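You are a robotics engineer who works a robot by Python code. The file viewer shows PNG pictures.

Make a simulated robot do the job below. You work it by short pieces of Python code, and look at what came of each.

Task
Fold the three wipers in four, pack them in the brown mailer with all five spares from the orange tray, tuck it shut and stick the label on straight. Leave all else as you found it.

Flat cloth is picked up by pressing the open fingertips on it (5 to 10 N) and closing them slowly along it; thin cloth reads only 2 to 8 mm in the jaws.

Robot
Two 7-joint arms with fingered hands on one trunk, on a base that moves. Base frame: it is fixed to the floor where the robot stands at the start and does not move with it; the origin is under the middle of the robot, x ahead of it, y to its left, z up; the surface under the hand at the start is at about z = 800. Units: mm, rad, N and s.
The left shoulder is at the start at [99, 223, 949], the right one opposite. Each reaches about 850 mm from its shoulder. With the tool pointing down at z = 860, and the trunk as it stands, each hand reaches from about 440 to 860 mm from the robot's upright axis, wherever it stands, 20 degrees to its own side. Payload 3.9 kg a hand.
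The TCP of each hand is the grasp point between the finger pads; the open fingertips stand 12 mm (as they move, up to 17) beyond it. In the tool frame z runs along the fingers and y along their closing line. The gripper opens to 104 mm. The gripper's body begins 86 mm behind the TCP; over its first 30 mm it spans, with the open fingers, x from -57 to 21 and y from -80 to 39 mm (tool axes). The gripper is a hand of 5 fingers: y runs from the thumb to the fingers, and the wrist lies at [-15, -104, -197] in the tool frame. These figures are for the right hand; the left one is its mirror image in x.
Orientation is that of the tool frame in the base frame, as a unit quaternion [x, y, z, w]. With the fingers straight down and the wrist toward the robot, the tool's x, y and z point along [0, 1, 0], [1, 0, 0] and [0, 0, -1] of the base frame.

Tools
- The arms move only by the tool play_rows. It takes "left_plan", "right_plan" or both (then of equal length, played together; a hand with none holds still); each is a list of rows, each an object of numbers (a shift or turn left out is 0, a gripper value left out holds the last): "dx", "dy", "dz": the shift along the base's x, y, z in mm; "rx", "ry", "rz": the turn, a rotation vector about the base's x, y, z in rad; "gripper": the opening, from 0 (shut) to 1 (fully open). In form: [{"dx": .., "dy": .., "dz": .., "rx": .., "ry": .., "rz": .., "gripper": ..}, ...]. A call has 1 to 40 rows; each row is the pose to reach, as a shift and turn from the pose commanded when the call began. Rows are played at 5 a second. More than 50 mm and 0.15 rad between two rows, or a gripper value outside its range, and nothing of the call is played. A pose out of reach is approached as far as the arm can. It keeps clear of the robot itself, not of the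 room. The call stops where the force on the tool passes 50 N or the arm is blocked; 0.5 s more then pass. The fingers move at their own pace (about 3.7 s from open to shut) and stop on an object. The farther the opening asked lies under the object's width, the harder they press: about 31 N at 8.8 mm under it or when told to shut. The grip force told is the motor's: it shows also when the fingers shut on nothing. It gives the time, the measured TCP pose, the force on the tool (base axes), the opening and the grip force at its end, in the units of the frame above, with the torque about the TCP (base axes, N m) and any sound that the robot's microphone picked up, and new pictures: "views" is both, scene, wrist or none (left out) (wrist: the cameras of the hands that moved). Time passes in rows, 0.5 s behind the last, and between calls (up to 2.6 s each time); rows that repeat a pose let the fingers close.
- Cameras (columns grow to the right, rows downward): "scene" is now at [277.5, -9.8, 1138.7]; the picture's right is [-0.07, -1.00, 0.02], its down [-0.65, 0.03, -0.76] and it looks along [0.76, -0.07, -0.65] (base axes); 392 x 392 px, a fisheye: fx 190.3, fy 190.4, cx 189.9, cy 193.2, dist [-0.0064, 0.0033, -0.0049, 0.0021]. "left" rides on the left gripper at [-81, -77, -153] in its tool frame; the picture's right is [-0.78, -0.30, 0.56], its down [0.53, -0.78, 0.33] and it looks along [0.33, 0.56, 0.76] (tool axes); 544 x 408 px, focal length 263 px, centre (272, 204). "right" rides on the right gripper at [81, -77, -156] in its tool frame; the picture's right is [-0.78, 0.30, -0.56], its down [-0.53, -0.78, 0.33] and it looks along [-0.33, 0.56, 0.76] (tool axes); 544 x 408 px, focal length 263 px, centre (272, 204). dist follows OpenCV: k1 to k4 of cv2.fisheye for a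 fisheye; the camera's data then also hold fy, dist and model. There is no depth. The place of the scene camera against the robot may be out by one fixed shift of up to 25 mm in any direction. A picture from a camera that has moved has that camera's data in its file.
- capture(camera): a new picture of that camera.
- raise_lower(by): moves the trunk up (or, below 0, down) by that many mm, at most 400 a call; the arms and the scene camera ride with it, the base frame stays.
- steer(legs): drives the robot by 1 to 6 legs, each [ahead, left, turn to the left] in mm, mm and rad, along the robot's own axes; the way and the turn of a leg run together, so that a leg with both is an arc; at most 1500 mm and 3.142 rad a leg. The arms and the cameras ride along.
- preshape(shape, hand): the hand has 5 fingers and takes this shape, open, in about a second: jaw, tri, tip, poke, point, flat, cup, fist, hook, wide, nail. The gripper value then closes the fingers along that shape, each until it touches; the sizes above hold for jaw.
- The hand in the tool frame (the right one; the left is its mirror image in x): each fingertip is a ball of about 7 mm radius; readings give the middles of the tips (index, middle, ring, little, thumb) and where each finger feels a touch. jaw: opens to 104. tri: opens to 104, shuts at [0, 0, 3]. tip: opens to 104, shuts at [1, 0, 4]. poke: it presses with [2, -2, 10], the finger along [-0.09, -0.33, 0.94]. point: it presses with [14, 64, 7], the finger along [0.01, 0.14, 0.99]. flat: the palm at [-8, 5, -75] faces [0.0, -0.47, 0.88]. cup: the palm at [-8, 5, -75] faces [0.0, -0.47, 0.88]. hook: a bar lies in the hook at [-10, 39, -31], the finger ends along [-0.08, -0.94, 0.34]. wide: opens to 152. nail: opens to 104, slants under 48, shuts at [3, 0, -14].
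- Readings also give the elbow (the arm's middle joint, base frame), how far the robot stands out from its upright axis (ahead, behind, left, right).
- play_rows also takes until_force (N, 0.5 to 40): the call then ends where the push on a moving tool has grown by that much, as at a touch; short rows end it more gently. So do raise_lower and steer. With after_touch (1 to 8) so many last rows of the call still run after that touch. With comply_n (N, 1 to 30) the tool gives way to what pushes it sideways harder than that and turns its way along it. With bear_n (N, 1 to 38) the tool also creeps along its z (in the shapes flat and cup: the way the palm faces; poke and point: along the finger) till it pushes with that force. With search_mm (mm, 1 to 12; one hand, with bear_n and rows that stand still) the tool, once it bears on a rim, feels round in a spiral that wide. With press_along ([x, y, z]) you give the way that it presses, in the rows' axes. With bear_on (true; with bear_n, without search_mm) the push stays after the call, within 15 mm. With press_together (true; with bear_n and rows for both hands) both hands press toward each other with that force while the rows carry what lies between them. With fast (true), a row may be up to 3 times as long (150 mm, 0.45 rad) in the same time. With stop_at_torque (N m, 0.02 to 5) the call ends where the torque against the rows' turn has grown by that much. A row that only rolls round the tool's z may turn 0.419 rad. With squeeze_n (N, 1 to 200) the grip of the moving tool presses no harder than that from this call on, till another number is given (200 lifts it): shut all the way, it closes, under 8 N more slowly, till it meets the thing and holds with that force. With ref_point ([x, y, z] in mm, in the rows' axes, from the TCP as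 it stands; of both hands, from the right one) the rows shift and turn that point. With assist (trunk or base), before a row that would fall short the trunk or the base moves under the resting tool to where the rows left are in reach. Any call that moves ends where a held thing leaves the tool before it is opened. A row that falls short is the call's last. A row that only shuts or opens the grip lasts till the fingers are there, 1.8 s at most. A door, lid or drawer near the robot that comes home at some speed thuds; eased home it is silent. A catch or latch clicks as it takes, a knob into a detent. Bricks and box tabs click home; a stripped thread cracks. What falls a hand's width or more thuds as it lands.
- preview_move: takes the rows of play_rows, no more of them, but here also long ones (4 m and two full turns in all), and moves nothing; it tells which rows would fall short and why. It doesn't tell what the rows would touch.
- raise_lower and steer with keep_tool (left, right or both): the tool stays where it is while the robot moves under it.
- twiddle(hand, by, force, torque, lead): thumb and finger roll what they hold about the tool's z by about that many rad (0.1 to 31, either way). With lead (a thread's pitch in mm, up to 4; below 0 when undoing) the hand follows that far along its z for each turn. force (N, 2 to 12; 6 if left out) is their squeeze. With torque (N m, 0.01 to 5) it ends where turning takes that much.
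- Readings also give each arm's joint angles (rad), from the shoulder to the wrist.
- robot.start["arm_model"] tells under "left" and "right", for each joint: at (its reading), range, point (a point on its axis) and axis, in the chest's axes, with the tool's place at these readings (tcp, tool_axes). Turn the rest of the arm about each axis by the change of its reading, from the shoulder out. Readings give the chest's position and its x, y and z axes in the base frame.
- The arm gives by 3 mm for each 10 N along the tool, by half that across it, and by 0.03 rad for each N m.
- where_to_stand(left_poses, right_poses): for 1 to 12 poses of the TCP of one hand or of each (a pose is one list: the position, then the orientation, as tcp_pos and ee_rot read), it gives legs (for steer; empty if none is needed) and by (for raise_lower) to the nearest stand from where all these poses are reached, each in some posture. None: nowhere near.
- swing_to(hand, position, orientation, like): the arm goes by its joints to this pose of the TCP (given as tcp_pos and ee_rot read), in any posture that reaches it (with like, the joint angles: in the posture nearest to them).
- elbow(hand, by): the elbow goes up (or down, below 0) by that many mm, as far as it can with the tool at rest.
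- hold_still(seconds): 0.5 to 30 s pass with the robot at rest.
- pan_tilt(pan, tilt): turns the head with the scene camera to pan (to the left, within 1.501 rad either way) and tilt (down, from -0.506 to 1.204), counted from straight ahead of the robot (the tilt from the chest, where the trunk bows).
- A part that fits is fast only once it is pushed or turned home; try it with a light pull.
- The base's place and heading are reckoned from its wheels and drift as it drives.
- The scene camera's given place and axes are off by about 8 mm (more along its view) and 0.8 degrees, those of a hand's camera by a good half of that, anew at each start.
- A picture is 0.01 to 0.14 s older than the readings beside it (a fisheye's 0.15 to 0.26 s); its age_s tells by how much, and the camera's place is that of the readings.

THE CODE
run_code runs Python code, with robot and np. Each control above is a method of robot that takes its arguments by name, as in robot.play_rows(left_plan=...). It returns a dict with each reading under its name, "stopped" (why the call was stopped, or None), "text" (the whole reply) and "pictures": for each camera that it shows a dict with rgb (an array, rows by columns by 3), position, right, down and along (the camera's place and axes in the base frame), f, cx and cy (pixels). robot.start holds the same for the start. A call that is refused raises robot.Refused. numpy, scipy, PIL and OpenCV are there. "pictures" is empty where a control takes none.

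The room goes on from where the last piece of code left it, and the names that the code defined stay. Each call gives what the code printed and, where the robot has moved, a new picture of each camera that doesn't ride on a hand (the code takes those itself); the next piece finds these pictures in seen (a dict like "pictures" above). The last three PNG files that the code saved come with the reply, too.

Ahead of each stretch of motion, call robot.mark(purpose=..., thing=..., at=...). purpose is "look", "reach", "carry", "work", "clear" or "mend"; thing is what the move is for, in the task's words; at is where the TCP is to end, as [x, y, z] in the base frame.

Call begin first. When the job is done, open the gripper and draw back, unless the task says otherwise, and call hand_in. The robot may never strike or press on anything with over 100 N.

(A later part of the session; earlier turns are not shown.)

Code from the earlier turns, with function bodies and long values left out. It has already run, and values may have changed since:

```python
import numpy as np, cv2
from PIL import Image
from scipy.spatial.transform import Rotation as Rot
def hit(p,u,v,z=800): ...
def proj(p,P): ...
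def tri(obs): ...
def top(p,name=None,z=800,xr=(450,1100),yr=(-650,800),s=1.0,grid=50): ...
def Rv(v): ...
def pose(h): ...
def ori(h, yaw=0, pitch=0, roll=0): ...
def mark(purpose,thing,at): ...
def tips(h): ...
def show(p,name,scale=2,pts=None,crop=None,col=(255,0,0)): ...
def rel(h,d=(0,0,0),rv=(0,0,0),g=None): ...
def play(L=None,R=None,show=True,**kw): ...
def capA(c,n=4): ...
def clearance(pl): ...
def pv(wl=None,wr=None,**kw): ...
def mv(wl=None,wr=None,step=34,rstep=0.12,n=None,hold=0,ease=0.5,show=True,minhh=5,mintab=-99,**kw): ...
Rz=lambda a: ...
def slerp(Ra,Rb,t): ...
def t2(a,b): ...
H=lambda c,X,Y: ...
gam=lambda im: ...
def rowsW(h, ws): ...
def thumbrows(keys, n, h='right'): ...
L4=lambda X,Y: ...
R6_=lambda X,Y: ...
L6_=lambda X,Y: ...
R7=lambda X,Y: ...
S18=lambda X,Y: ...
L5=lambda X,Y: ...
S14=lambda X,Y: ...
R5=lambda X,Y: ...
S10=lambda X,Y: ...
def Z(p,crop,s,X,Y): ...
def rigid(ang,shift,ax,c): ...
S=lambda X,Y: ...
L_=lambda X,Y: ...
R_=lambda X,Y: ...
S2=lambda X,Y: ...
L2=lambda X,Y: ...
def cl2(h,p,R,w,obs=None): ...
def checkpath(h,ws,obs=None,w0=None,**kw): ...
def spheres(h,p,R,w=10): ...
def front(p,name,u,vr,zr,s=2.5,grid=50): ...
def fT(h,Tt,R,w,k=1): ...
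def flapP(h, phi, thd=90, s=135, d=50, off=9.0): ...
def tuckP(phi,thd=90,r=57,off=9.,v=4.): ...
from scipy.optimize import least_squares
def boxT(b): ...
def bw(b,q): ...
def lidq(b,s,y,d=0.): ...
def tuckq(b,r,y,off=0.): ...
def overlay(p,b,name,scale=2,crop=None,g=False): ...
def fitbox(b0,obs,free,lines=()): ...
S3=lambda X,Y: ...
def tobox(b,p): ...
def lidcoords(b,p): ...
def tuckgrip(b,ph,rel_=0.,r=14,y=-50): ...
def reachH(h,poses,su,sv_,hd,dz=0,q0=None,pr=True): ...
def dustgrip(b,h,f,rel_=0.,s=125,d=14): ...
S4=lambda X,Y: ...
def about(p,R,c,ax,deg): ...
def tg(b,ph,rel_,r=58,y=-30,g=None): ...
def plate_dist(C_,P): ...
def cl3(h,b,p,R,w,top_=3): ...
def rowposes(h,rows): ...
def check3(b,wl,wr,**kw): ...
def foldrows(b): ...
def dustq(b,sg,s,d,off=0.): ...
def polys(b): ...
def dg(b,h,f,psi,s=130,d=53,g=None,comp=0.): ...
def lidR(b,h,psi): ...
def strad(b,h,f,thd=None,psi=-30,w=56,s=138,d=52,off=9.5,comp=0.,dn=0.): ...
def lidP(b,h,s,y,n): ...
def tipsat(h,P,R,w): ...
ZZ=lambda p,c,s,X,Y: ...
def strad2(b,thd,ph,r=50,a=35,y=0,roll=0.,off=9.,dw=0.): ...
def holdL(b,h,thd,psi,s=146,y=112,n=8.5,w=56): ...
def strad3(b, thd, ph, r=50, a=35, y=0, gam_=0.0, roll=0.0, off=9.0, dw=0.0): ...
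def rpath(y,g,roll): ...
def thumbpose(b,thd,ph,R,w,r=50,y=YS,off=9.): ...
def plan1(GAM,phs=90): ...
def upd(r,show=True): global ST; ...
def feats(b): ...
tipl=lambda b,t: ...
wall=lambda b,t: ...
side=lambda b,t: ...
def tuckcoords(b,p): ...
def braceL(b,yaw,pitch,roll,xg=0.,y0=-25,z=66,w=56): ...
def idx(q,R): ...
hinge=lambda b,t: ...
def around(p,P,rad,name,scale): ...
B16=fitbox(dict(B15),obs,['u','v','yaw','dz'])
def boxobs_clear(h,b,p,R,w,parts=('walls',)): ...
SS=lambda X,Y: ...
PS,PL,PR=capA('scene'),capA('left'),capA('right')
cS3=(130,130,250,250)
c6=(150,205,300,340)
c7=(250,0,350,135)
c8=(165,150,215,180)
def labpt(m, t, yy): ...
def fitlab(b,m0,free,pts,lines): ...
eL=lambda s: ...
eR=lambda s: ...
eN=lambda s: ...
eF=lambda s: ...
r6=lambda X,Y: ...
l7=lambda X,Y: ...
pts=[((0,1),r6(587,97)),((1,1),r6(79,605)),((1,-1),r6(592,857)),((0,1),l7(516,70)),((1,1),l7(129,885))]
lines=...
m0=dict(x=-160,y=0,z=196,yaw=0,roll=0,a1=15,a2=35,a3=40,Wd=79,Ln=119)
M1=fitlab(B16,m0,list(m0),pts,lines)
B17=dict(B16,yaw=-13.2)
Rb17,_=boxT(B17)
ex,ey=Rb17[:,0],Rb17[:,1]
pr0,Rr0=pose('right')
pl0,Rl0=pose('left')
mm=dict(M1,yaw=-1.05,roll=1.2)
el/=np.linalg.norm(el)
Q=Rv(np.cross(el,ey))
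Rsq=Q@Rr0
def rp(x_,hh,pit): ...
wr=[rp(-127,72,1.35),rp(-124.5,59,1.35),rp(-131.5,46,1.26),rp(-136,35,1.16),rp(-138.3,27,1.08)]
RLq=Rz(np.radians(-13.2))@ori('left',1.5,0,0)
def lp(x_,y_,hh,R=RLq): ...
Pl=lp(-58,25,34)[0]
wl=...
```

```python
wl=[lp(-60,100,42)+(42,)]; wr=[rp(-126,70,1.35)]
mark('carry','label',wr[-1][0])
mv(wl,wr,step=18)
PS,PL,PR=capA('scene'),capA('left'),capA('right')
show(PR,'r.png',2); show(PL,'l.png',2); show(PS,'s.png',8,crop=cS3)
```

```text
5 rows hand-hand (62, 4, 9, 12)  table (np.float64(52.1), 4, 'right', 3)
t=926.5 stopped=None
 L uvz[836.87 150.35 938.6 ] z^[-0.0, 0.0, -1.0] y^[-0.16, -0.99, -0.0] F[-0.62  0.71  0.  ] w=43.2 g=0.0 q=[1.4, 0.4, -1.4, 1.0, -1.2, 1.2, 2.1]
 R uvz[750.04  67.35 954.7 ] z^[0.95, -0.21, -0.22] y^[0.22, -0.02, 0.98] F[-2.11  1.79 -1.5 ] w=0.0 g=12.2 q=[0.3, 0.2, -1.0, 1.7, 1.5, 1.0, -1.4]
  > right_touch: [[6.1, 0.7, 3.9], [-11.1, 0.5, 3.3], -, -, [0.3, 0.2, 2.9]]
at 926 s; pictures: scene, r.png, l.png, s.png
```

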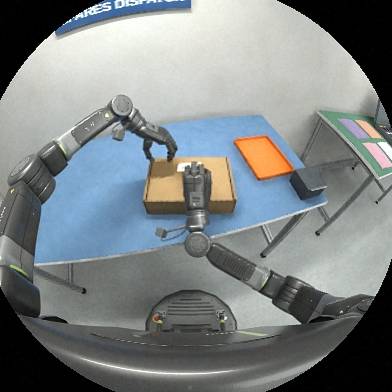

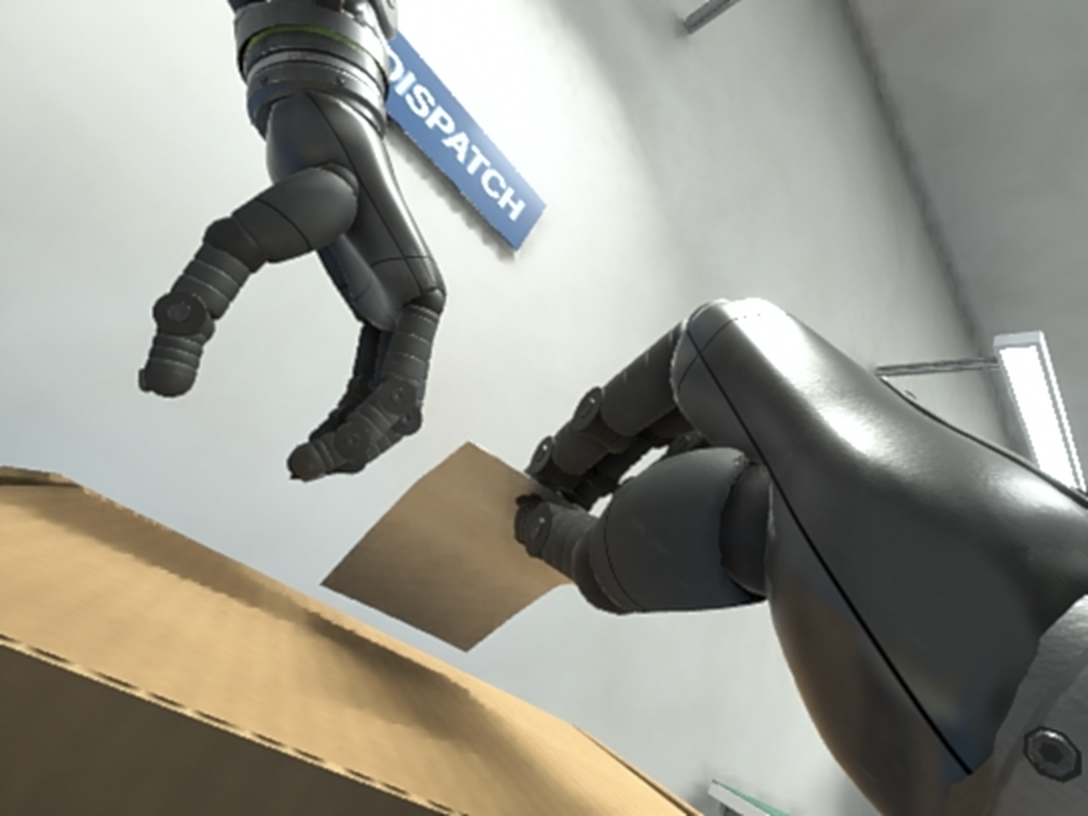

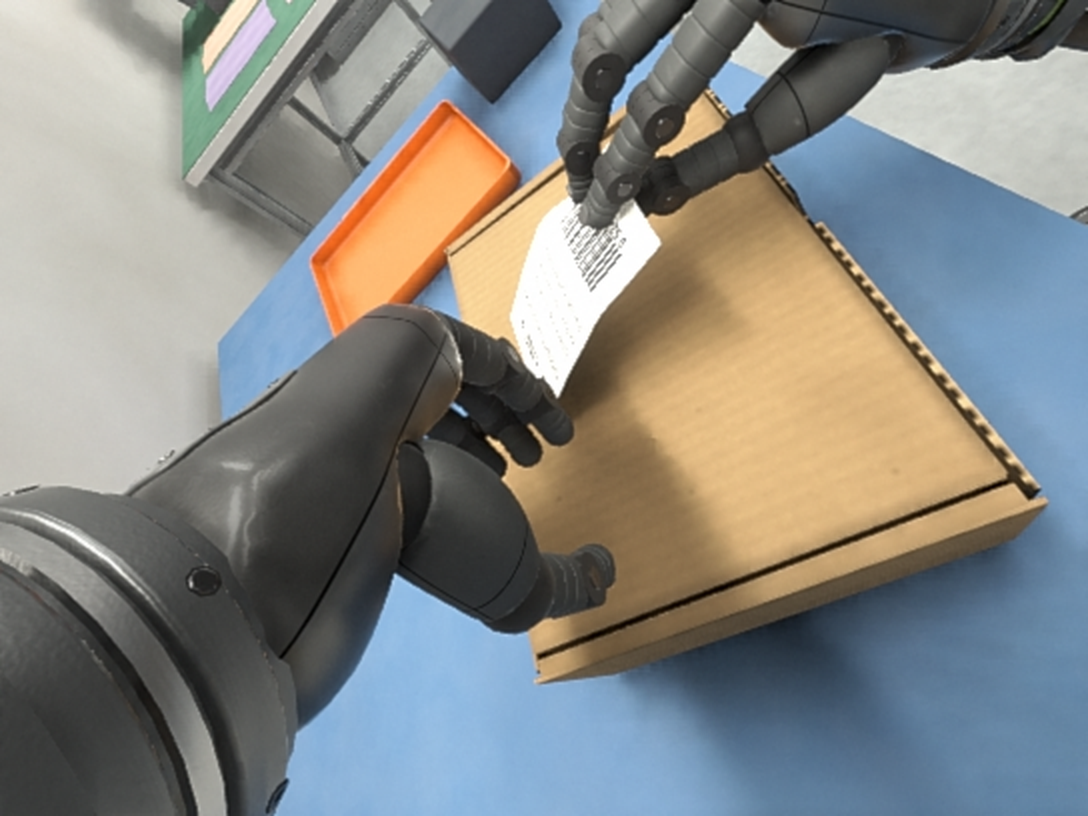

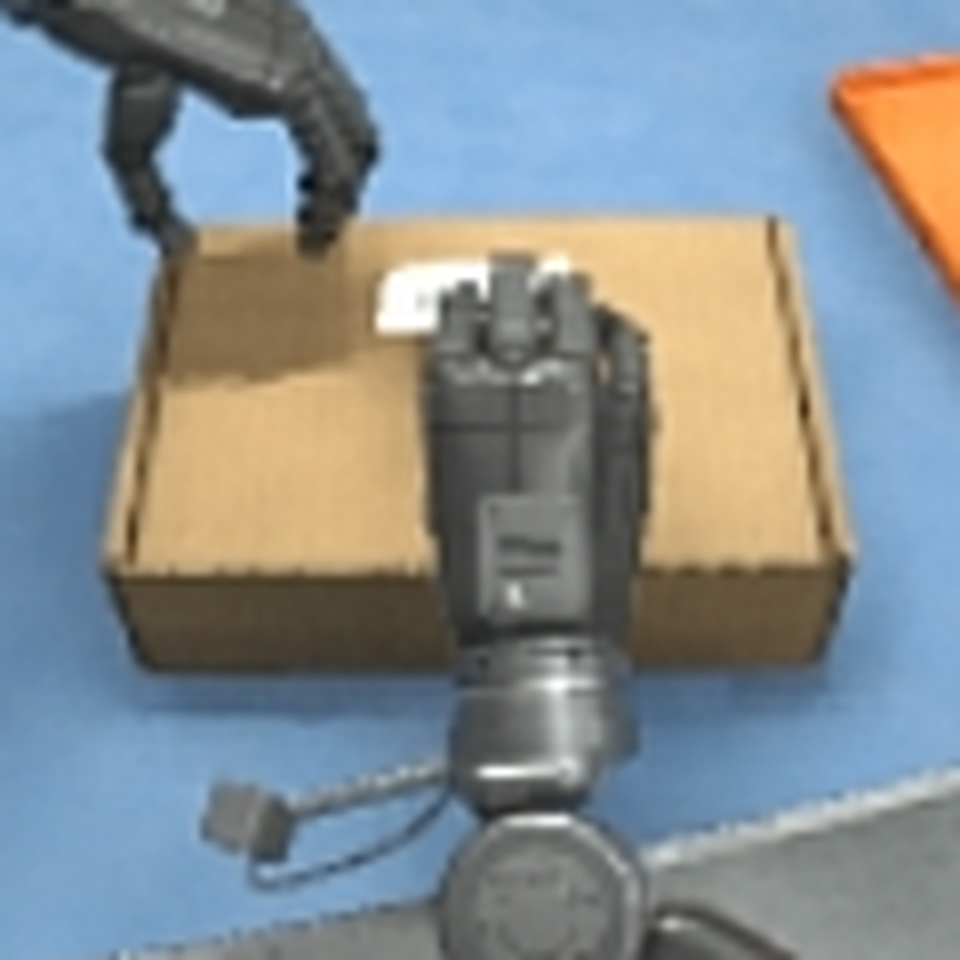

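```python
c7=(245,85,345,210); show(PL,'l.png',7,crop=c7); show(PR,'r.png',7,crop=c6)
obs=[('rimFL',H(PL,1048,501)),('rimBL',H(PL,535,684)),('rimBR',H(PL,444,251)),('botFL',H(PL,1018,538))]
wallo=lambda b,t: np.array([-197.5,140-280*t,87.])
B18=fitbox(dict(B17),obs,['u','v','yaw'],[(wallo,H(PL,826,223)),(wallo,H(PL,712,90))])
pts=[((0,1),H(PR,468,441)),((1,1),H(PR,320,584.5)),((1,-1),H(PR,467,652)),((0,1),H(PL,661,242)),((1,1),H(PL,558,398)),((1,-1),H(PL,511,318))]
lines=[(eL,H(PL,598,321)),(eR,H(PL,546,216)),(eR,H(PR,560,585)),(eL,H(PR,410,487)),(eN,H(PL,636,203)),(eN,H(PR,520,472))]
M3=fitlab(B18,dict(M1,x=-137,z=158,yaw=0,roll=0),['x','y','z','yaw','roll','a1','a2','a3'],pts,lines)
print([np.round(labpt(M3,t,y),1).tolist() for t,y in((0,1),(0,-1),(1,1),(1,-1))])
print([np.round(tobox(B18,tri([a[1],b[1]])[0]),1).tolist() for a,b in zip(pts[:3],pts[3:])])
M4=fitlab(B18,dict(M3),['x','y','z','yaw','roll','a1','a2','a3'],pts[:3],[lines[i] for i in (2,3,5)])
```

```text
{'u': 870.9, 'v': 40.7, 'yaw': -13.2, 'th': 0.0, 'ph': 90.0, 'fl': 88.0, 'fr': 88.0, 'dz': -1.1, 'TD': 76.1, 'L': 195.1}
[1.2, -0.2, 2.7, -0.5, 0.8, -2.0, -1.6, 0.9, 2.2, 0.8]
{'x': -135.8, 'y': -2.9, 'z': 157.6, 'yaw': 2.8, 'roll': -0.7, 'a1': 23.8, 'a2': 18.6, 'a3': 59.7, 'Wd': 77.1, 'Ln': 115.9}
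[3.5, 0.2, -0.6, -0.9, 0.7, 0.9, 0.5, 1.2, -1.5, 11.4, 2.8, -0.5, 1.0, -0.7, -0.9, 0.9, 0.4, 0.3]
[[-137.7, 35.6, 157.1], [-133.9, -41.4, 158.0], [-46.3, 39.4, 95.9], [-42.5, -37.6, 96.8]]
[[-137.3, 36.3, 157.2], [-53.7, 35.7, 98.5], [-38.7, -38.7, 97.1]]
{'x': -132.6, 'y': -1.9, 'z': 158.4, 'yaw': 1.5, 'roll': -1.5, 'a1': 21.7, 'a2': 45.4, 'a3': 32.5, 'Wd': 77.1, 'Ln': 115.9}
[0.1, -0.3, -0.2, -0.0, 0.2, -0.0, -0.1, 0.2, -0.4]
at 926 s; pictures: l.png, r.png
```

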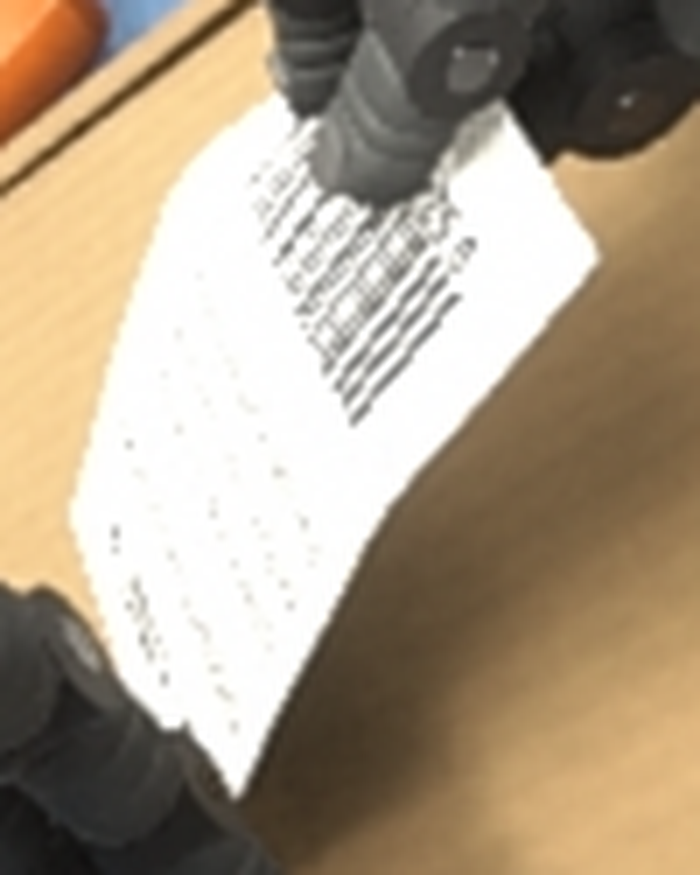

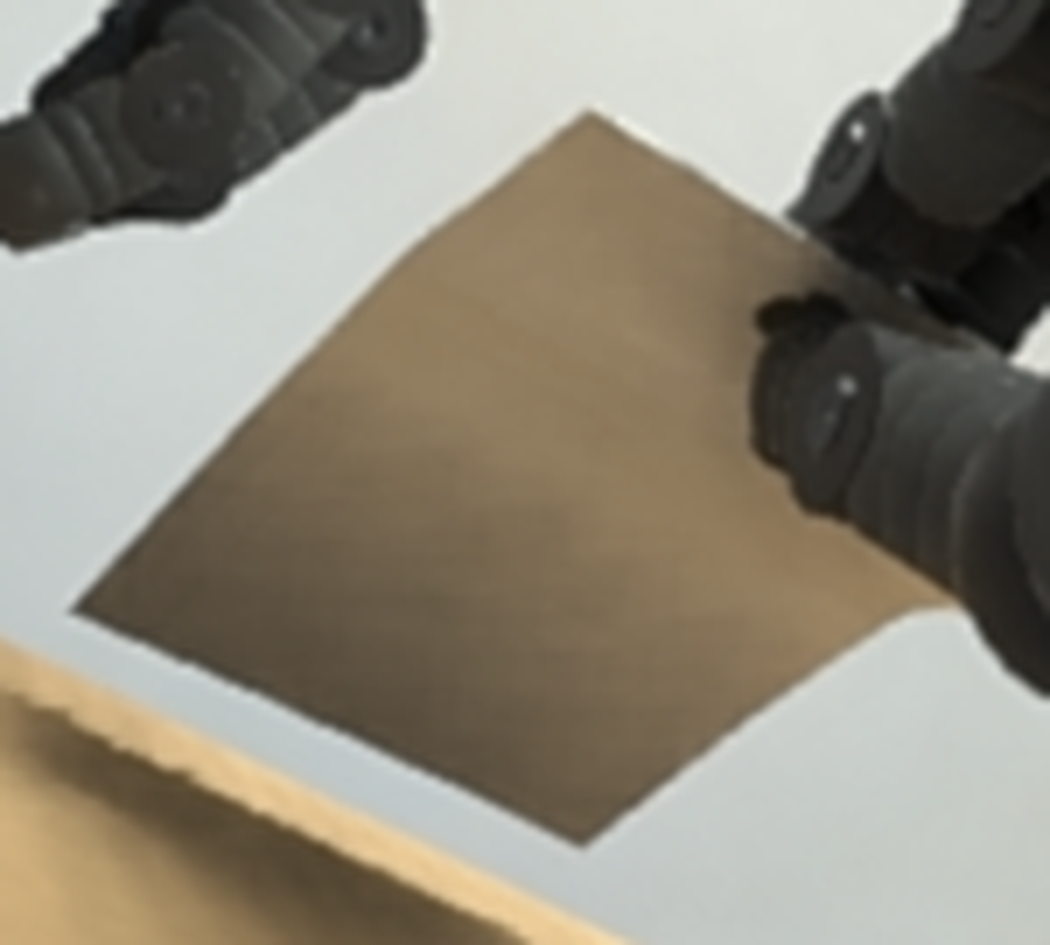

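```python
r6=lambda X,Y:ZZ(PR,c6,7,X,Y); l7=lambda X,Y:ZZ(PL,c7,7,X,Y)
pts=[((0,1),r6(590,111)),((1,1),r6(68,610)),((1,-1),r6(582,849)),((0,1),l7(600,258)),((1,-1),l7(70,517))]
lines=[(eL,r6(405,256)),(eL,r6(230,435)),(eR,r6(905,613)),(eR,r6(740,728)),(eL,l7(386,511)),(eL,l7(241,796)),(eR,l7(171,191)),(eR,l7(116,360)),(eF,l7(113,659)),(eF,l7(161,721))]
for b in (B17,B18):
    M3=fitlab(b,dict(M1,x=-137,z=158,yaw=0,roll=0),['x','y','z','yaw','roll','a1','a2','a3','Wd','Ln'],pts,lines)
    print([np.round(labpt(M3,t,y),1).tolist() for t,y in((0,1),(0,-1),(1,1),(1,-1))])
M4=fitlab(B18,dict(M3,a2=36,a3=41),['x','y','z','yaw','roll','a1'],pts[:3],lines[:4])
M5=fitlab(B18,dict(M3,a2=36,a3=41),['x','y','z','yaw','roll','a1'],pts[3:],lines[4:])
```

```text
{'x': -138.3, 'y': -1.6, 'z': 157.9, 'yaw': 2.2, 'roll': -1.5, 'a1': 20.0, 'a2': 37.2, 'a3': 41.2, 'Wd': 77.0, 'Ln': 115.5}
[2.0, -0.1, 0.0, 0.1, 0.9, -0.1, 0.2, 1.9, 0.5, 1.1, -0.1, -0.1, -0.1, 0.1, 0.1, 0.2, 0.0, -0.1, -1.0, 2.5]
[[-139.8, 36.9, 156.9], [-136.9, -40.1, 158.9], [-43.9, 39.0, 95.2], [-41.0, -38.0, 97.1]]
{'x': -135.5, 'y': -2.2, 'z': 157.9, 'yaw': 2.1, 'roll': -1.5, 'a1': 20.0, 'a2': 37.2, 'a3': 41.2, 'Wd': 77.0, 'Ln': 115.5}
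[2.0, -0.1, 0.0, 0.1, 0.9, -0.1, 0.2, 1.9, 0.5, 1.1, -0.1, -0.1, -0.1, 0.1, 0.1, 0.2, 0.0, -0.1, -1.0, 2.5]
[[-137.0, 36.3, 156.9], [-134.1, -40.7, 158.9], [-41.1, 38.3, 95.2], [-38.3, -38.6, 97.1]]
{'x': -132.4, 'y': -2.1, 'z': 157.9, 'yaw': 1.5, 'roll': -1.1, 'a1': 22.0, 'a2': 36.0, 'a3': 41.0, 'Wd': 77.0, 'Ln': 115.5}
[0.1, 0.0, 0.1, 0.1, 0.1, 0.2, -0.0, -0.1, -0.0, -0.2]
{'x': -134.8, 'y': -9.7, 'z': 152.3, 'yaw': 3.5, 'roll': -2.5, 'a1': 20.5, 'a2': 36.0, 'a3': 41.0, 'Wd': 77.0, 'Ln': 115.5}
[-0.0, 0.1, 0.3, 0.1, -0.1, 0.3, -0.1, -0.5, -2.0, 1.1]
at 926 s; pictures: none, as the robot has not moved
```

```python
pr0,Rr0=pose('right'); print(np.degrees(Rot.from_matrix(Rr0@Rsq.T).as_rotvec()@Rb17),np.round(tobox(B17,pr0),1))
Rsq=Rz(np.radians(-1.3))@Rv(ex*np.radians(.75))@Rr0
def rp(x_,hh,pit): 
    P=bw(B17,[x_,0.3,0]); P[2]=885.5+hh; return P,Rv(ey*(1.35-pit))@Rsq
wr=[rp(-125.6,66,1.35),rp(-125.4,61.5,1.35),rp(-125.8,57.5,1.345),rp(-129,51.5,1.30),rp(-132.3,45,1.25),rp(-135.2,38,1.19),rp(-137.6,31.5,1.125),rp(-139,27,1.08)]
wl=[lp(-60,y_,hh) for y_,hh in ((97,42),(92,42),(84,42),(72,42),(57,41),(40,39),(24,34),(12,27))]
rL=rowsW('left',[w+(None,) for w in wl]); rR=rowsW('right',[w+(None,) for w in wr])
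print(robot.preview_move(left_plan=rL,right_plan=rR)['text'][:30],clearance(dict(left_plan=rL,right_plan=rR)))
mark('carry','label',wr[-1][0])
play(rL,rR)
PS,PL,PR=capA('scene'),capA('left'),capA('right')
show(PR,'r.png',2); show(PL,'l.png',2); show(PS,'s.png',8,crop=cS3)
```

```text
[-0.13  0.07 -0.06] [-126.6   -1.   155.6]
every row is in reach
left fin hand-hand (48, 4, 19, 12)  table (np.float64(41.5), 2, 'right', 3)
t=929.2 stopped=None
 L uvz[818.36  63.76 924.1 ] z^[0.0, 0.0, -1.0] y^[-0.16, -0.99, -0.0] F[-0.26  0.97  0.  ] w=43.2 g=0.2 q=[1.4, 0.3, -1.4, 0.9, -1.3, 1.1, 2.2]
 R uvz[738.33  70.96 913.5 ] z^[0.86, -0.21, -0.47] y^[0.46, -0.11, 0.88] F[-1.85  0.82 -1.  ] w=0.0 g=11.7 q=[0.2, 0.2, -0.9, 1.8, 1.8, 1.0, -1.7]
  > right_touch: [[5.8, 0.0, 2.4], [-11.9, -0.6, 2.8], -, -, [-0.7, 0.4, 3.2]]
at 929 s; pictures: scene, r.png, l.png, s.png
```

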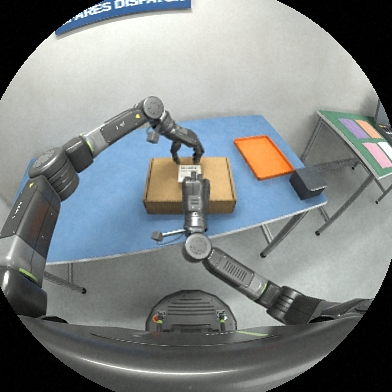

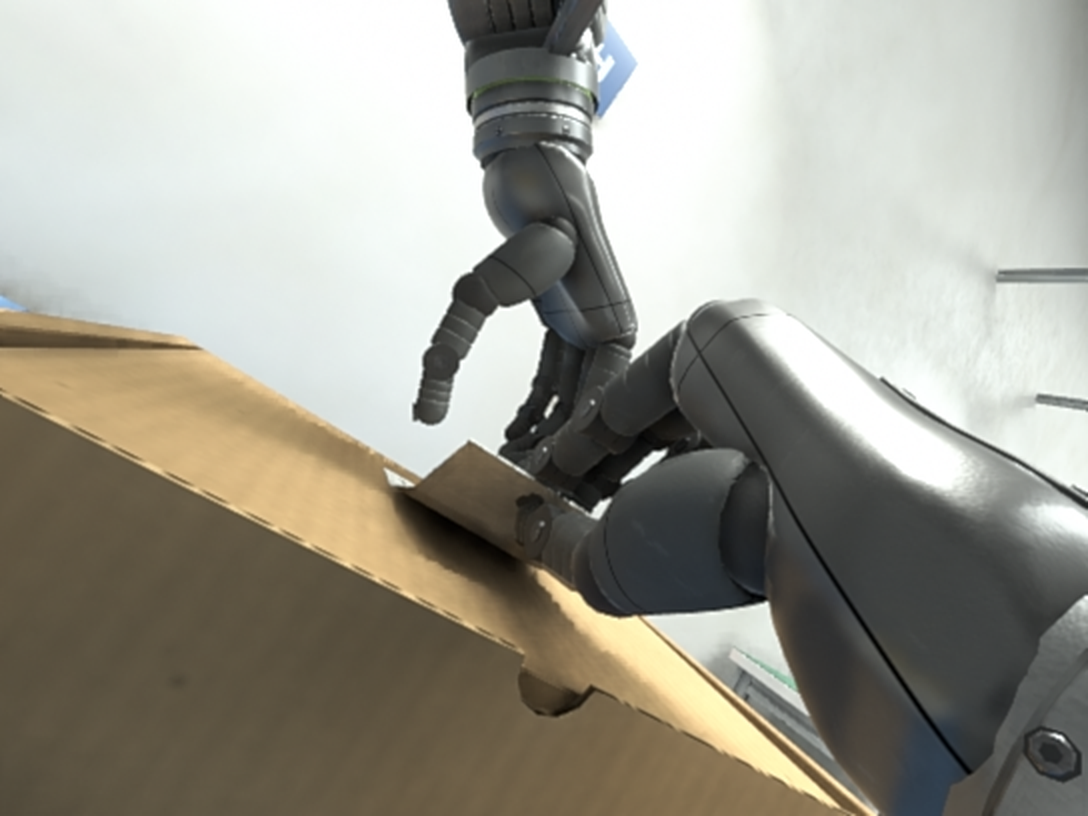

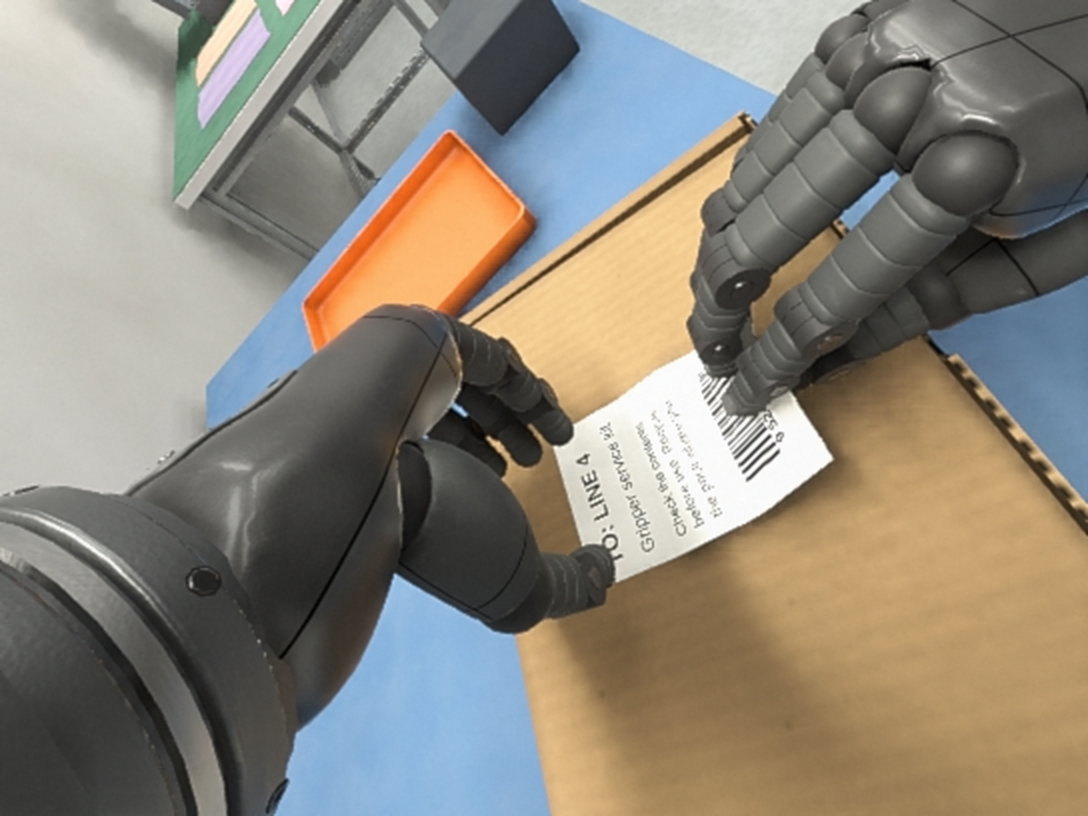

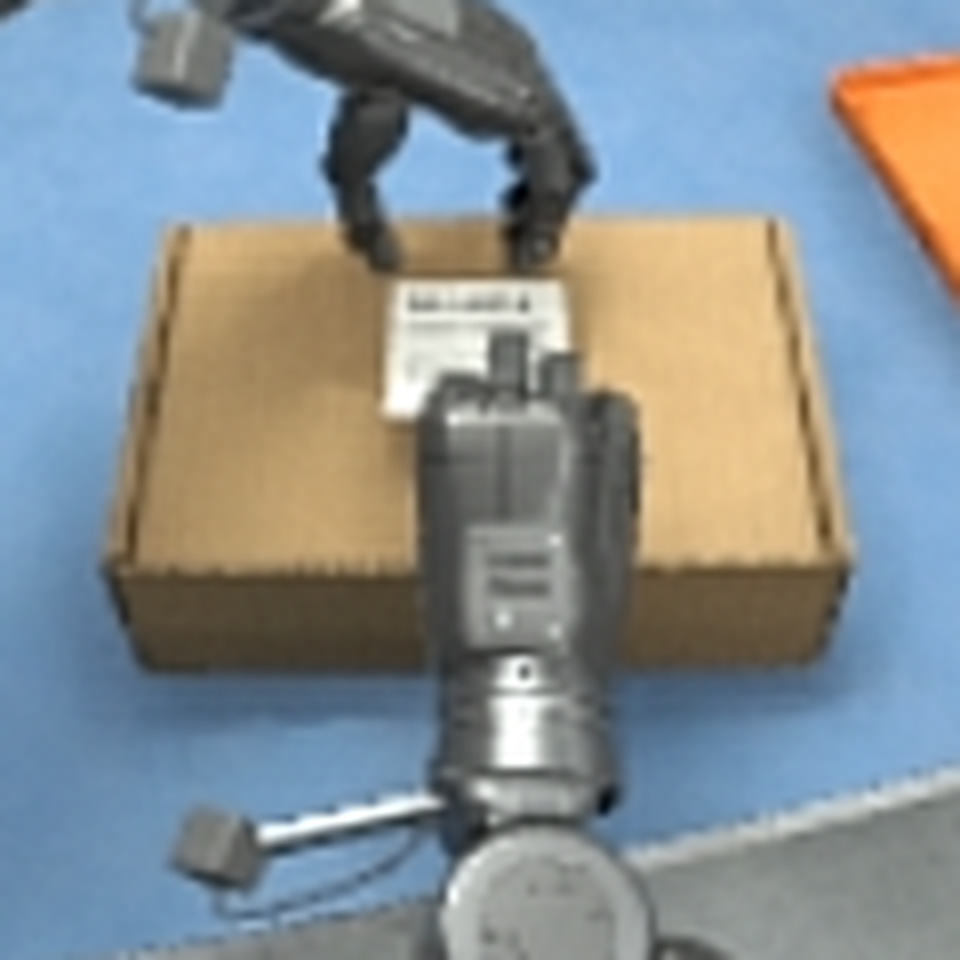

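```python
def ang(p,a,b,z,bb=None):
    bb=bb or B17; A=tobox(bb,hit(*H(p,*a),z)); B_=tobox(bb,hit(*H(p,*b),z)); d=B_-A; return np.round(A[:2],1).tolist(),np.round(B_[:2],1).tolist(),round(float((np.degrees(np.arctan2(d[1],d[0]))+45)%90-45),1)
for nm,a,b,z in (('label far',(555,447),(584,546),885),('label left',(617,582),(690,551),885),('label right',(577,419),(620,398),885),('hinge',(516,640),(549,814),885.5),('right gap',(476,324),(748,134),884),('front',(949,368),(1087,524),885)):
    print(nm,ang(PL,a,b,z))
top(PL,'l.png',885,(660,890),(-110,210),3,20)
print(np.round(tobox(B17,tips('left')),1).tolist())
```

```text
label far ([-44.7, -32.1], [-44.6, 19.7], -0.1)
label left ([-54.7, 39.5], [-88.8, 39.4], 0.2)
label right ([-60.7, -39.8], [-85.1, -38.0], -4.4)
hinge ([1.4, 45.9], [2.4, 110.0], -0.9)
right gap ([-15.4, -138.5], [-195.3, -134.3], -1.3)
front ([-196.6, 16.9], [-197.9, 74.5], 1.3)
[[-62.4, -17.8, 121.3], [-46.4, -16.0, 120.4], [-30.8, -15.2, 125.0], [-15.8, -16.7, 137.2], [-61.7, 40.2, 122.0]]
at 929 s; pictures: l.png
```

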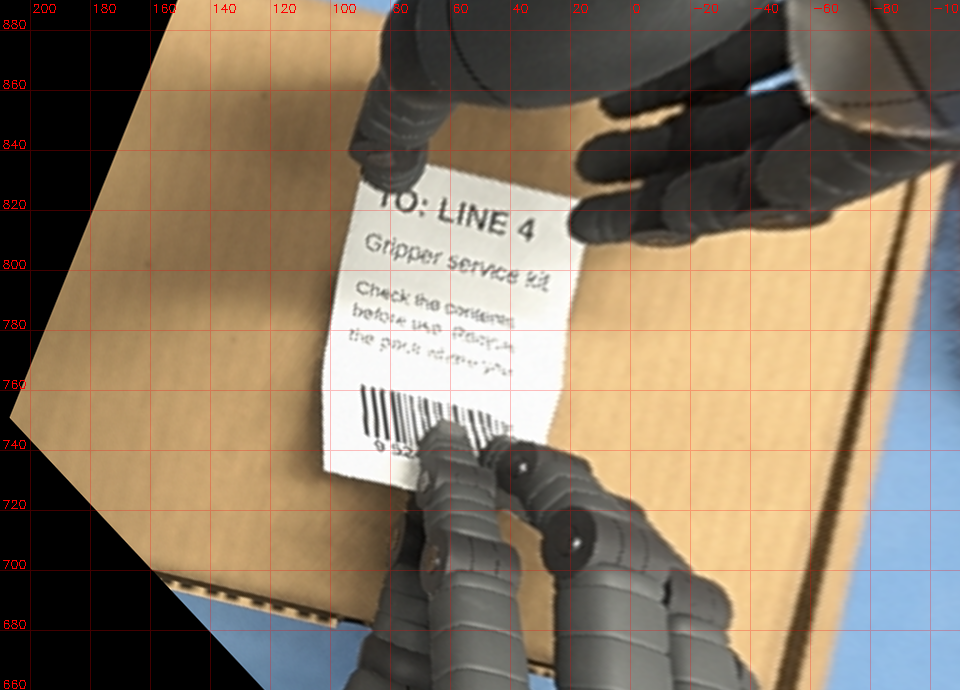

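```python
wl=[lp(-61,4,17),lp(-62,1,8),lp(-62,0.5,2),lp(-62,0.5,-3),lp(-62,0.5,-7)]
mark('work','label',wl[-2][0])
play(rowsW('left',[w+(None,) for w in wl]),None,until_force=5)
PS,PL,PR=capA('scene'),capA('left'),capA('right')
show(PR,'r.png',2); show(PL,'l.png',2)
print(np.round(tobox(B17,tips('left')),1).tolist()); print(np.round(tobox(B17,tips('right')),1).tolist())
```

```text
t=931.4 stopped=stopped in row 5 (left hand): the force on the tool changed by as much as was asked; the commanded pose now lies on the row's line, as far along as the tool got
 L uvz[813.34  53.95 896.7 ] z^[-0.0, -0.01, -1.0] y^[-0.16, -0.99, 0.01] F[-0.57  0.42  1.6 ] w=43.4 g=0.0 q=[1.4, 0.2, -1.4, 0.9, -1.3, 1.1, 2.2]
 R uvz[738.29  71.25 913.4 ] z^[0.86, -0.21, -0.47] y^[0.46, -0.1, 0.88] F[-0.95  0.86 -1.1 ] w=0.0 g=12.0 q=[0.2, 0.2, -0.9, 1.8, 1.8, 1.0, -1.7]
  > left_touch: [-, [14.1, 26.0, 11.5], -, -, [-4.5, -32.4, 11.6]]
  > right_touch: [[5.7, -0.4, 4.4], [-12.1, 0.5, 3.3], -, -, [0.4, 0.2, 2.7]]
[[-65.1, -28.5, 94.2], [-49.2, -26.8, 93.3], [-33.5, -26.0, 97.8], [-18.5, -27.4, 110.1], [-64.3, 29.5, 94.3]]
[[-132.8, 6.1, 116.4], [-132.9, -10.4, 116.7], [-138.0, -27.1, 115.7], [-149.0, -42.9, 121.9], [-140.0, 0.2, 108.2]]
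at 931 s; pictures: scene, r.png, l.png
```

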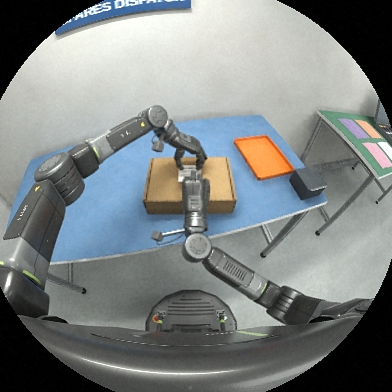

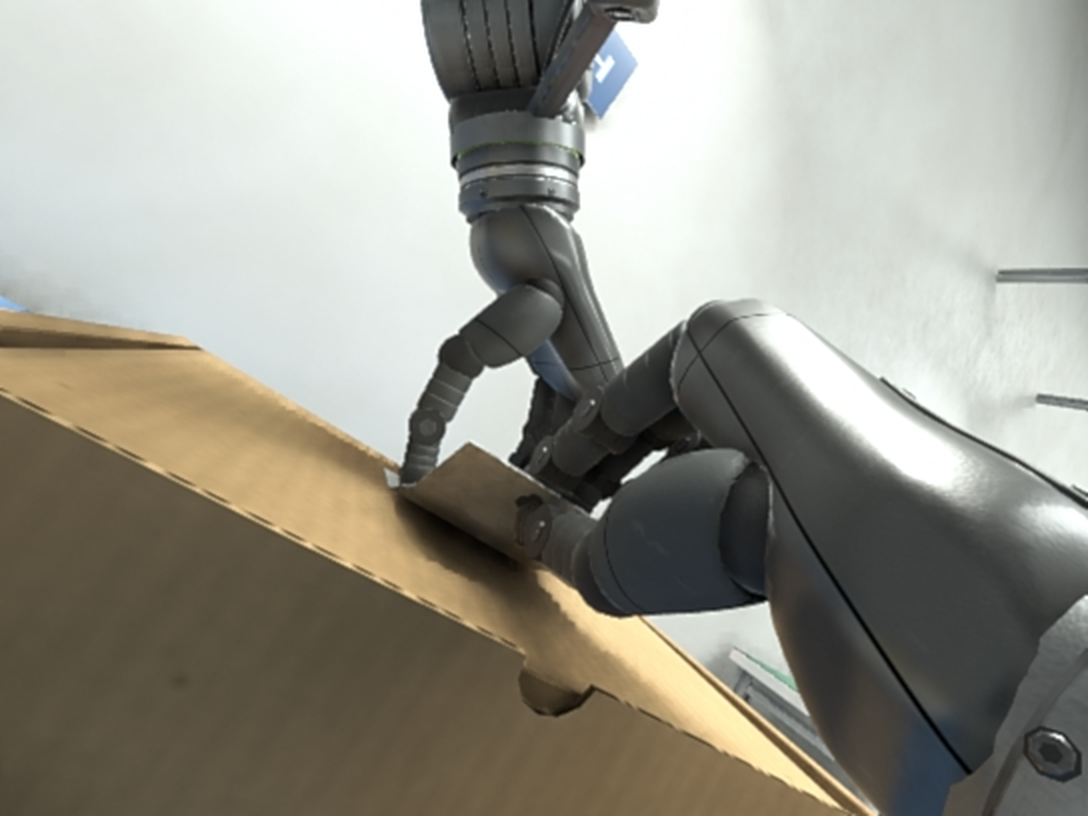

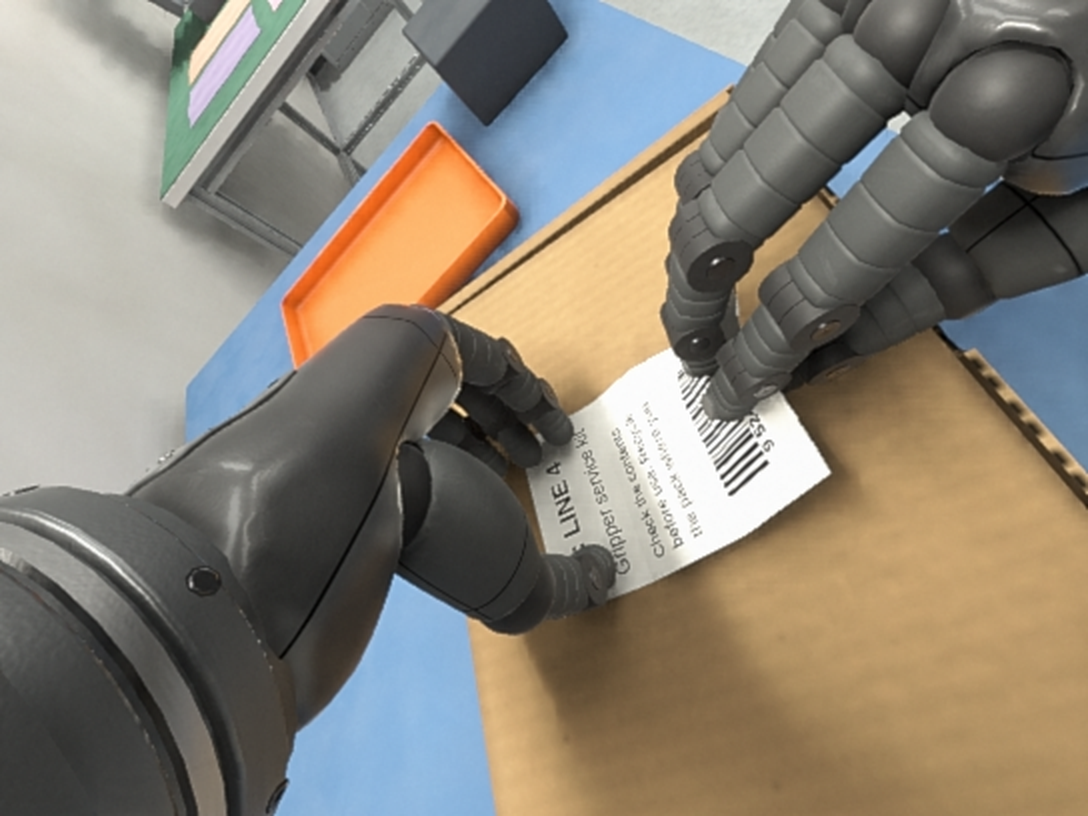

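```python
pr0,Rr0=pose('right'); yt=Rr0[:,1]
offs=[(0,0,0,0,0),(2.5,0,0,0,6),(5.5,0,0,0,12),(8,3,0,0,18),(8,12,0,0,18),(8,26,0,1,18),(8,48,2,3,18),(8,76,12,6,22),(8,104,28,9,26),(8,122,42,11,30)]
rR=[rel('right',yt*a-ex*b-ey*c+np.array([0,0,d]),g=g) for a,b,c,d,g in offs]
rL=[rel('left',(0,0,-1.2))]+[rel('left',(0,0,-2.0))]*(len(rR)-1)
print([cl3('right',B17,P,R,w,1)[0] for P,R,w in rowposes('right',rR)])
print(robot.preview_move(left_plan=rL,right_plan=rR)['text'][:30],clearance(dict(left_plan=rL,right_plan=rR)))
mark('clear','label',pr0+yt*8-ex*122-ey*42+[0,0,11])
play(rL,rR)
PS,PL,PR=capA('scene'),capA('left'),capA('right')
show(PR,'r.png',2); show(PL,'l.png',2); show(PS,'s.png',8,crop=cS3)
```

```text
[('front', (8, 18)), ('lid', (8, 17)), ('lid', (8, 17)), ('lid', (8, 17)), ('lid', (8, 17)), ('front', (9, 17)), ('lid', (11, 16)), ('front', (20, 16)), ('front', (44, 16)), ('front', (62, 16))]
every row is in reach
left fin hand-hand (42, 3, 7, 20)  table (np.float64(76.9), 0, 'right', 3)
t=934.6 stopped=None
 L uvz[812.27  53.07 897.  ] z^[-0.0, -0.01, -1.0] y^[-0.16, -0.99, 0.01] F[-1.07 -0.88  4.  ] w=42.7 g=0.0 q=[1.4, 0.2, -1.4, 0.9, -1.3, 1.1, 2.2]
 R uvz[612.89  57.45 931.2 ] z^[0.86, -0.21, -0.47] y^[0.46, -0.1, 0.88] F[-0.95  0.86 -1.1 ] w=31.3 g=0.0 q=[-0.0, 0.4, -1.0, 2.2, 1.7, 1.1, -1.8]
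  > left_touch: [-, -, -, -, [-3.8, -33.1, 11.7]]
  > right_touch: [-, -, -, -, [-0.4, -16.4, 2.8]]
at 935 s; pictures: scene, r.png, l.png, s.png
```

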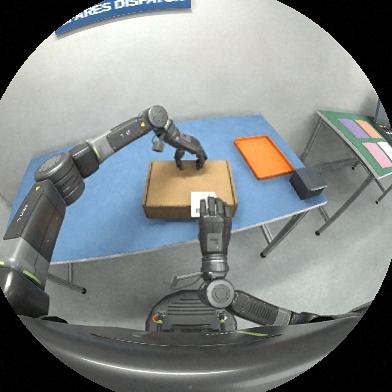

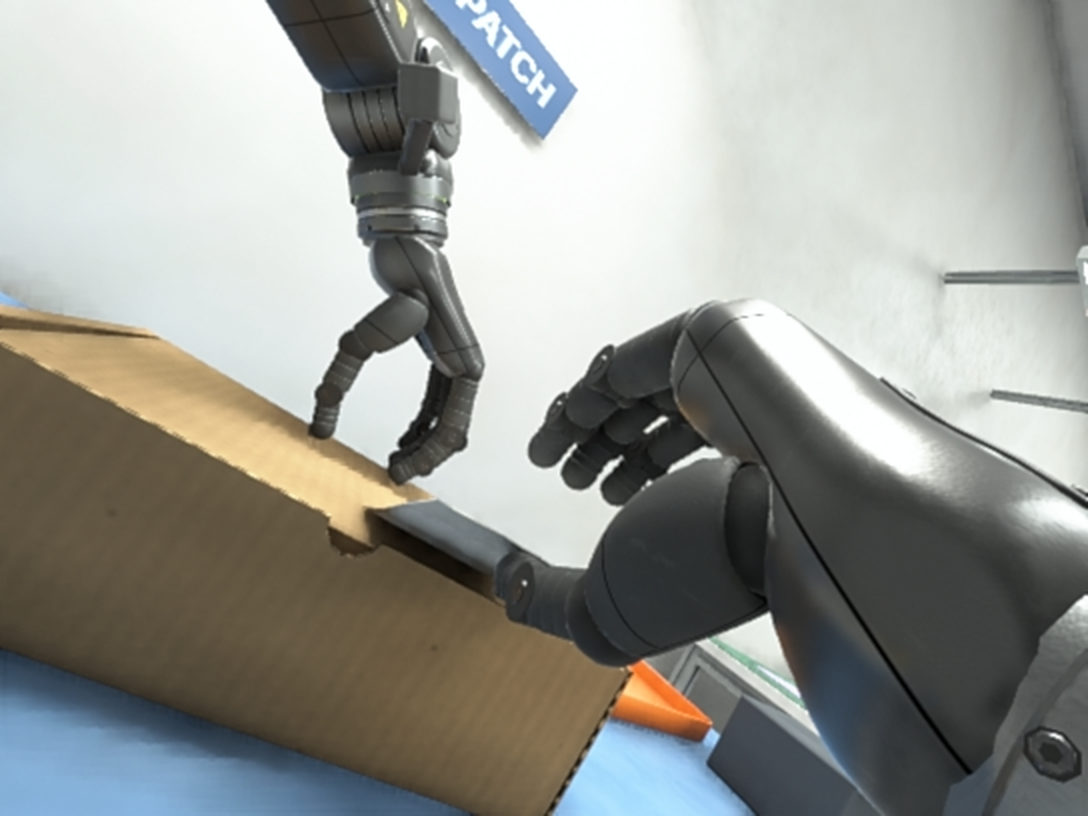

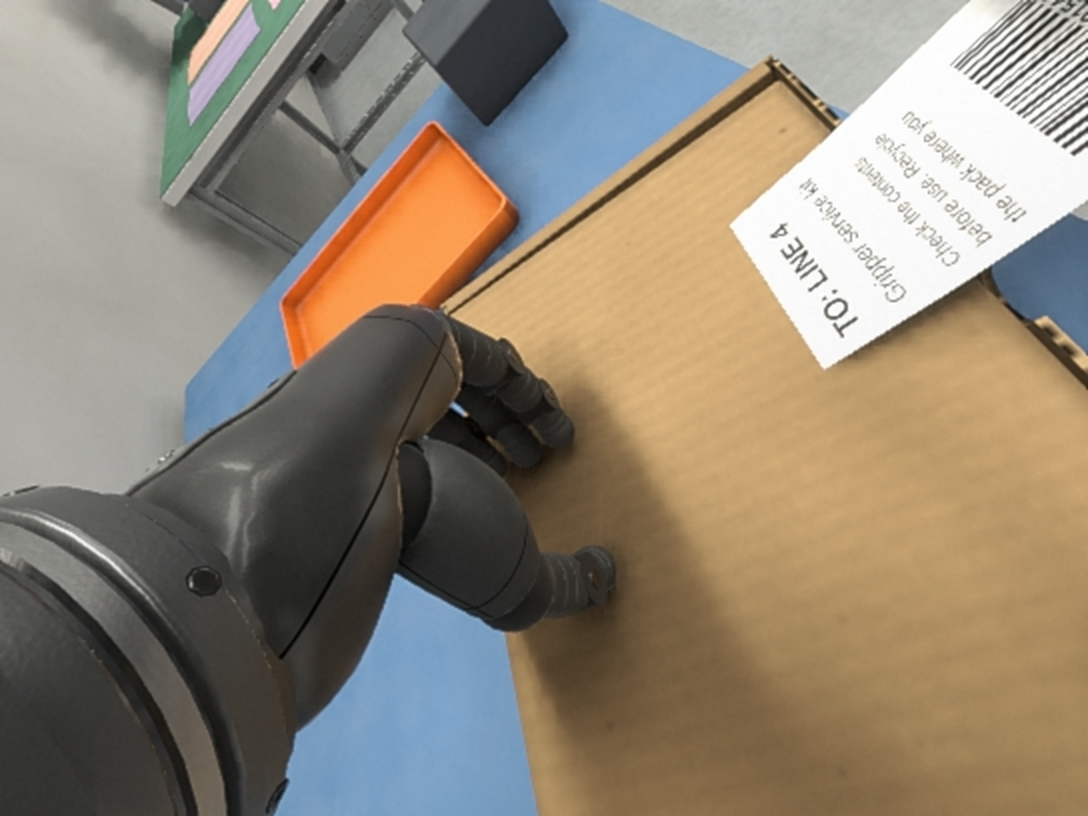

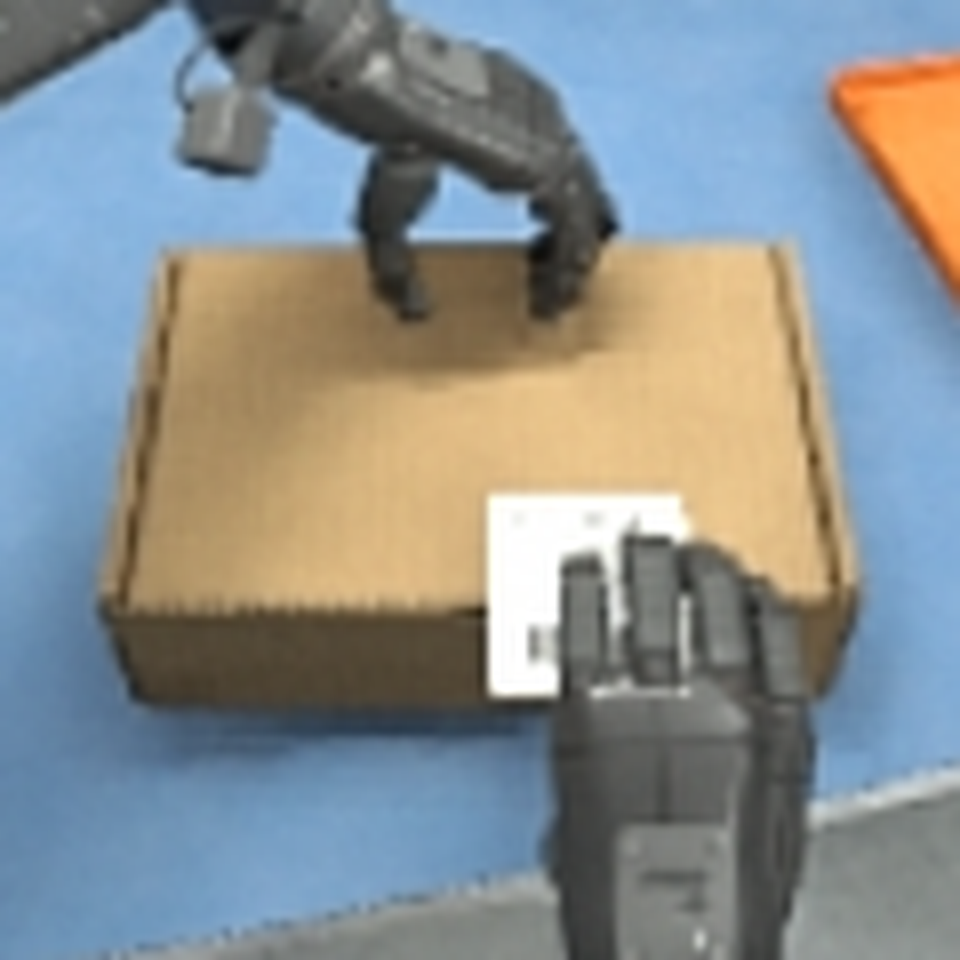

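```python
c6=(165,235,300,320); im=show(PR,None,8,crop=c6); Image.fromarray(gam(im)).save('r.png')
obs=[('rimFR',H(PL,771,55)),('rimBL',H(PR,150,330)),('rimFR',H(PR,630,672)),('botFL',ZZ(PS,cS3,8,134,700)),('rimFL',ZZ(PS,cS3,8,98,604)),('rimFR',ZZ(PS,cS3,8,860,592))]
B19=fitbox(dict(B17,u=860),obs,['u','v','yaw'],[(wallo,H(PL,1052,319)),(wallo,H(PL,1087,357)),(hinge,H(PL,510,640)),(hinge,H(PL,539,814)),(wallo,H(PR,10,349)),(wallo,H(PR,326,516))])
print('far edge',ang(PL,(730,226),(825,368),883,B19))
print('FL',tri([H(PL,825,368),H(PR,365,508)]),tobox(B19,tri([H(PL,825,368),H(PR,365,508)])[0]))
print('NL',tobox(B19,tri([ZZ(PS,cS3,8,490,694),H(PR,433,500)])[0]))
print(np.round(tobox(B19,tips('right')),1).tolist(),np.round(tobox(B19,tips('left')),1).tolist())
overlay(PL,B19,'l.png',2)
```

```text
{'u': 852.4, 'v': 44.8, 'yaw': -13.4, 'th': 0.0, 'ph': 90.0, 'fl': 88.0, 'fr': 88.0, 'dz': -1.1, 'TD': 76.1, 'L': 195.1}
[0.2, -2.0, -4.2, -3.1, 5.2, 1.4, -0.3, 1.8, -1.2, 0.4, 0.7, 1.2, 1.7, 0.3, 0.7, -1.0, 2.8, 3.0]
far edge ([-144.9, -81.9], [-144.9, -5.6], -0.0)
FL (array([709.87,  72.14, 882.18]), [0.3966647205969203, 0.3967409026157616]) [-144.98   -6.39   83.04]
NL [-252.63   -4.12  116.66]
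[[-221.7, -37.0, 149.4], [-222.5, -55.1, 149.6], [-225.5, -70.2, 152.3], [-235.8, -84.9, 160.1], [-244.7, -42.5, 109.9]] [[-44.0, -30.2, 94.4], [-27.6, -29.4, 93.7], [-12.4, -27.5, 98.0], [2.6, -28.8, 110.3], [-43.5, 27.8, 94.7]]
at 935 s; pictures: r.png, l.png
```

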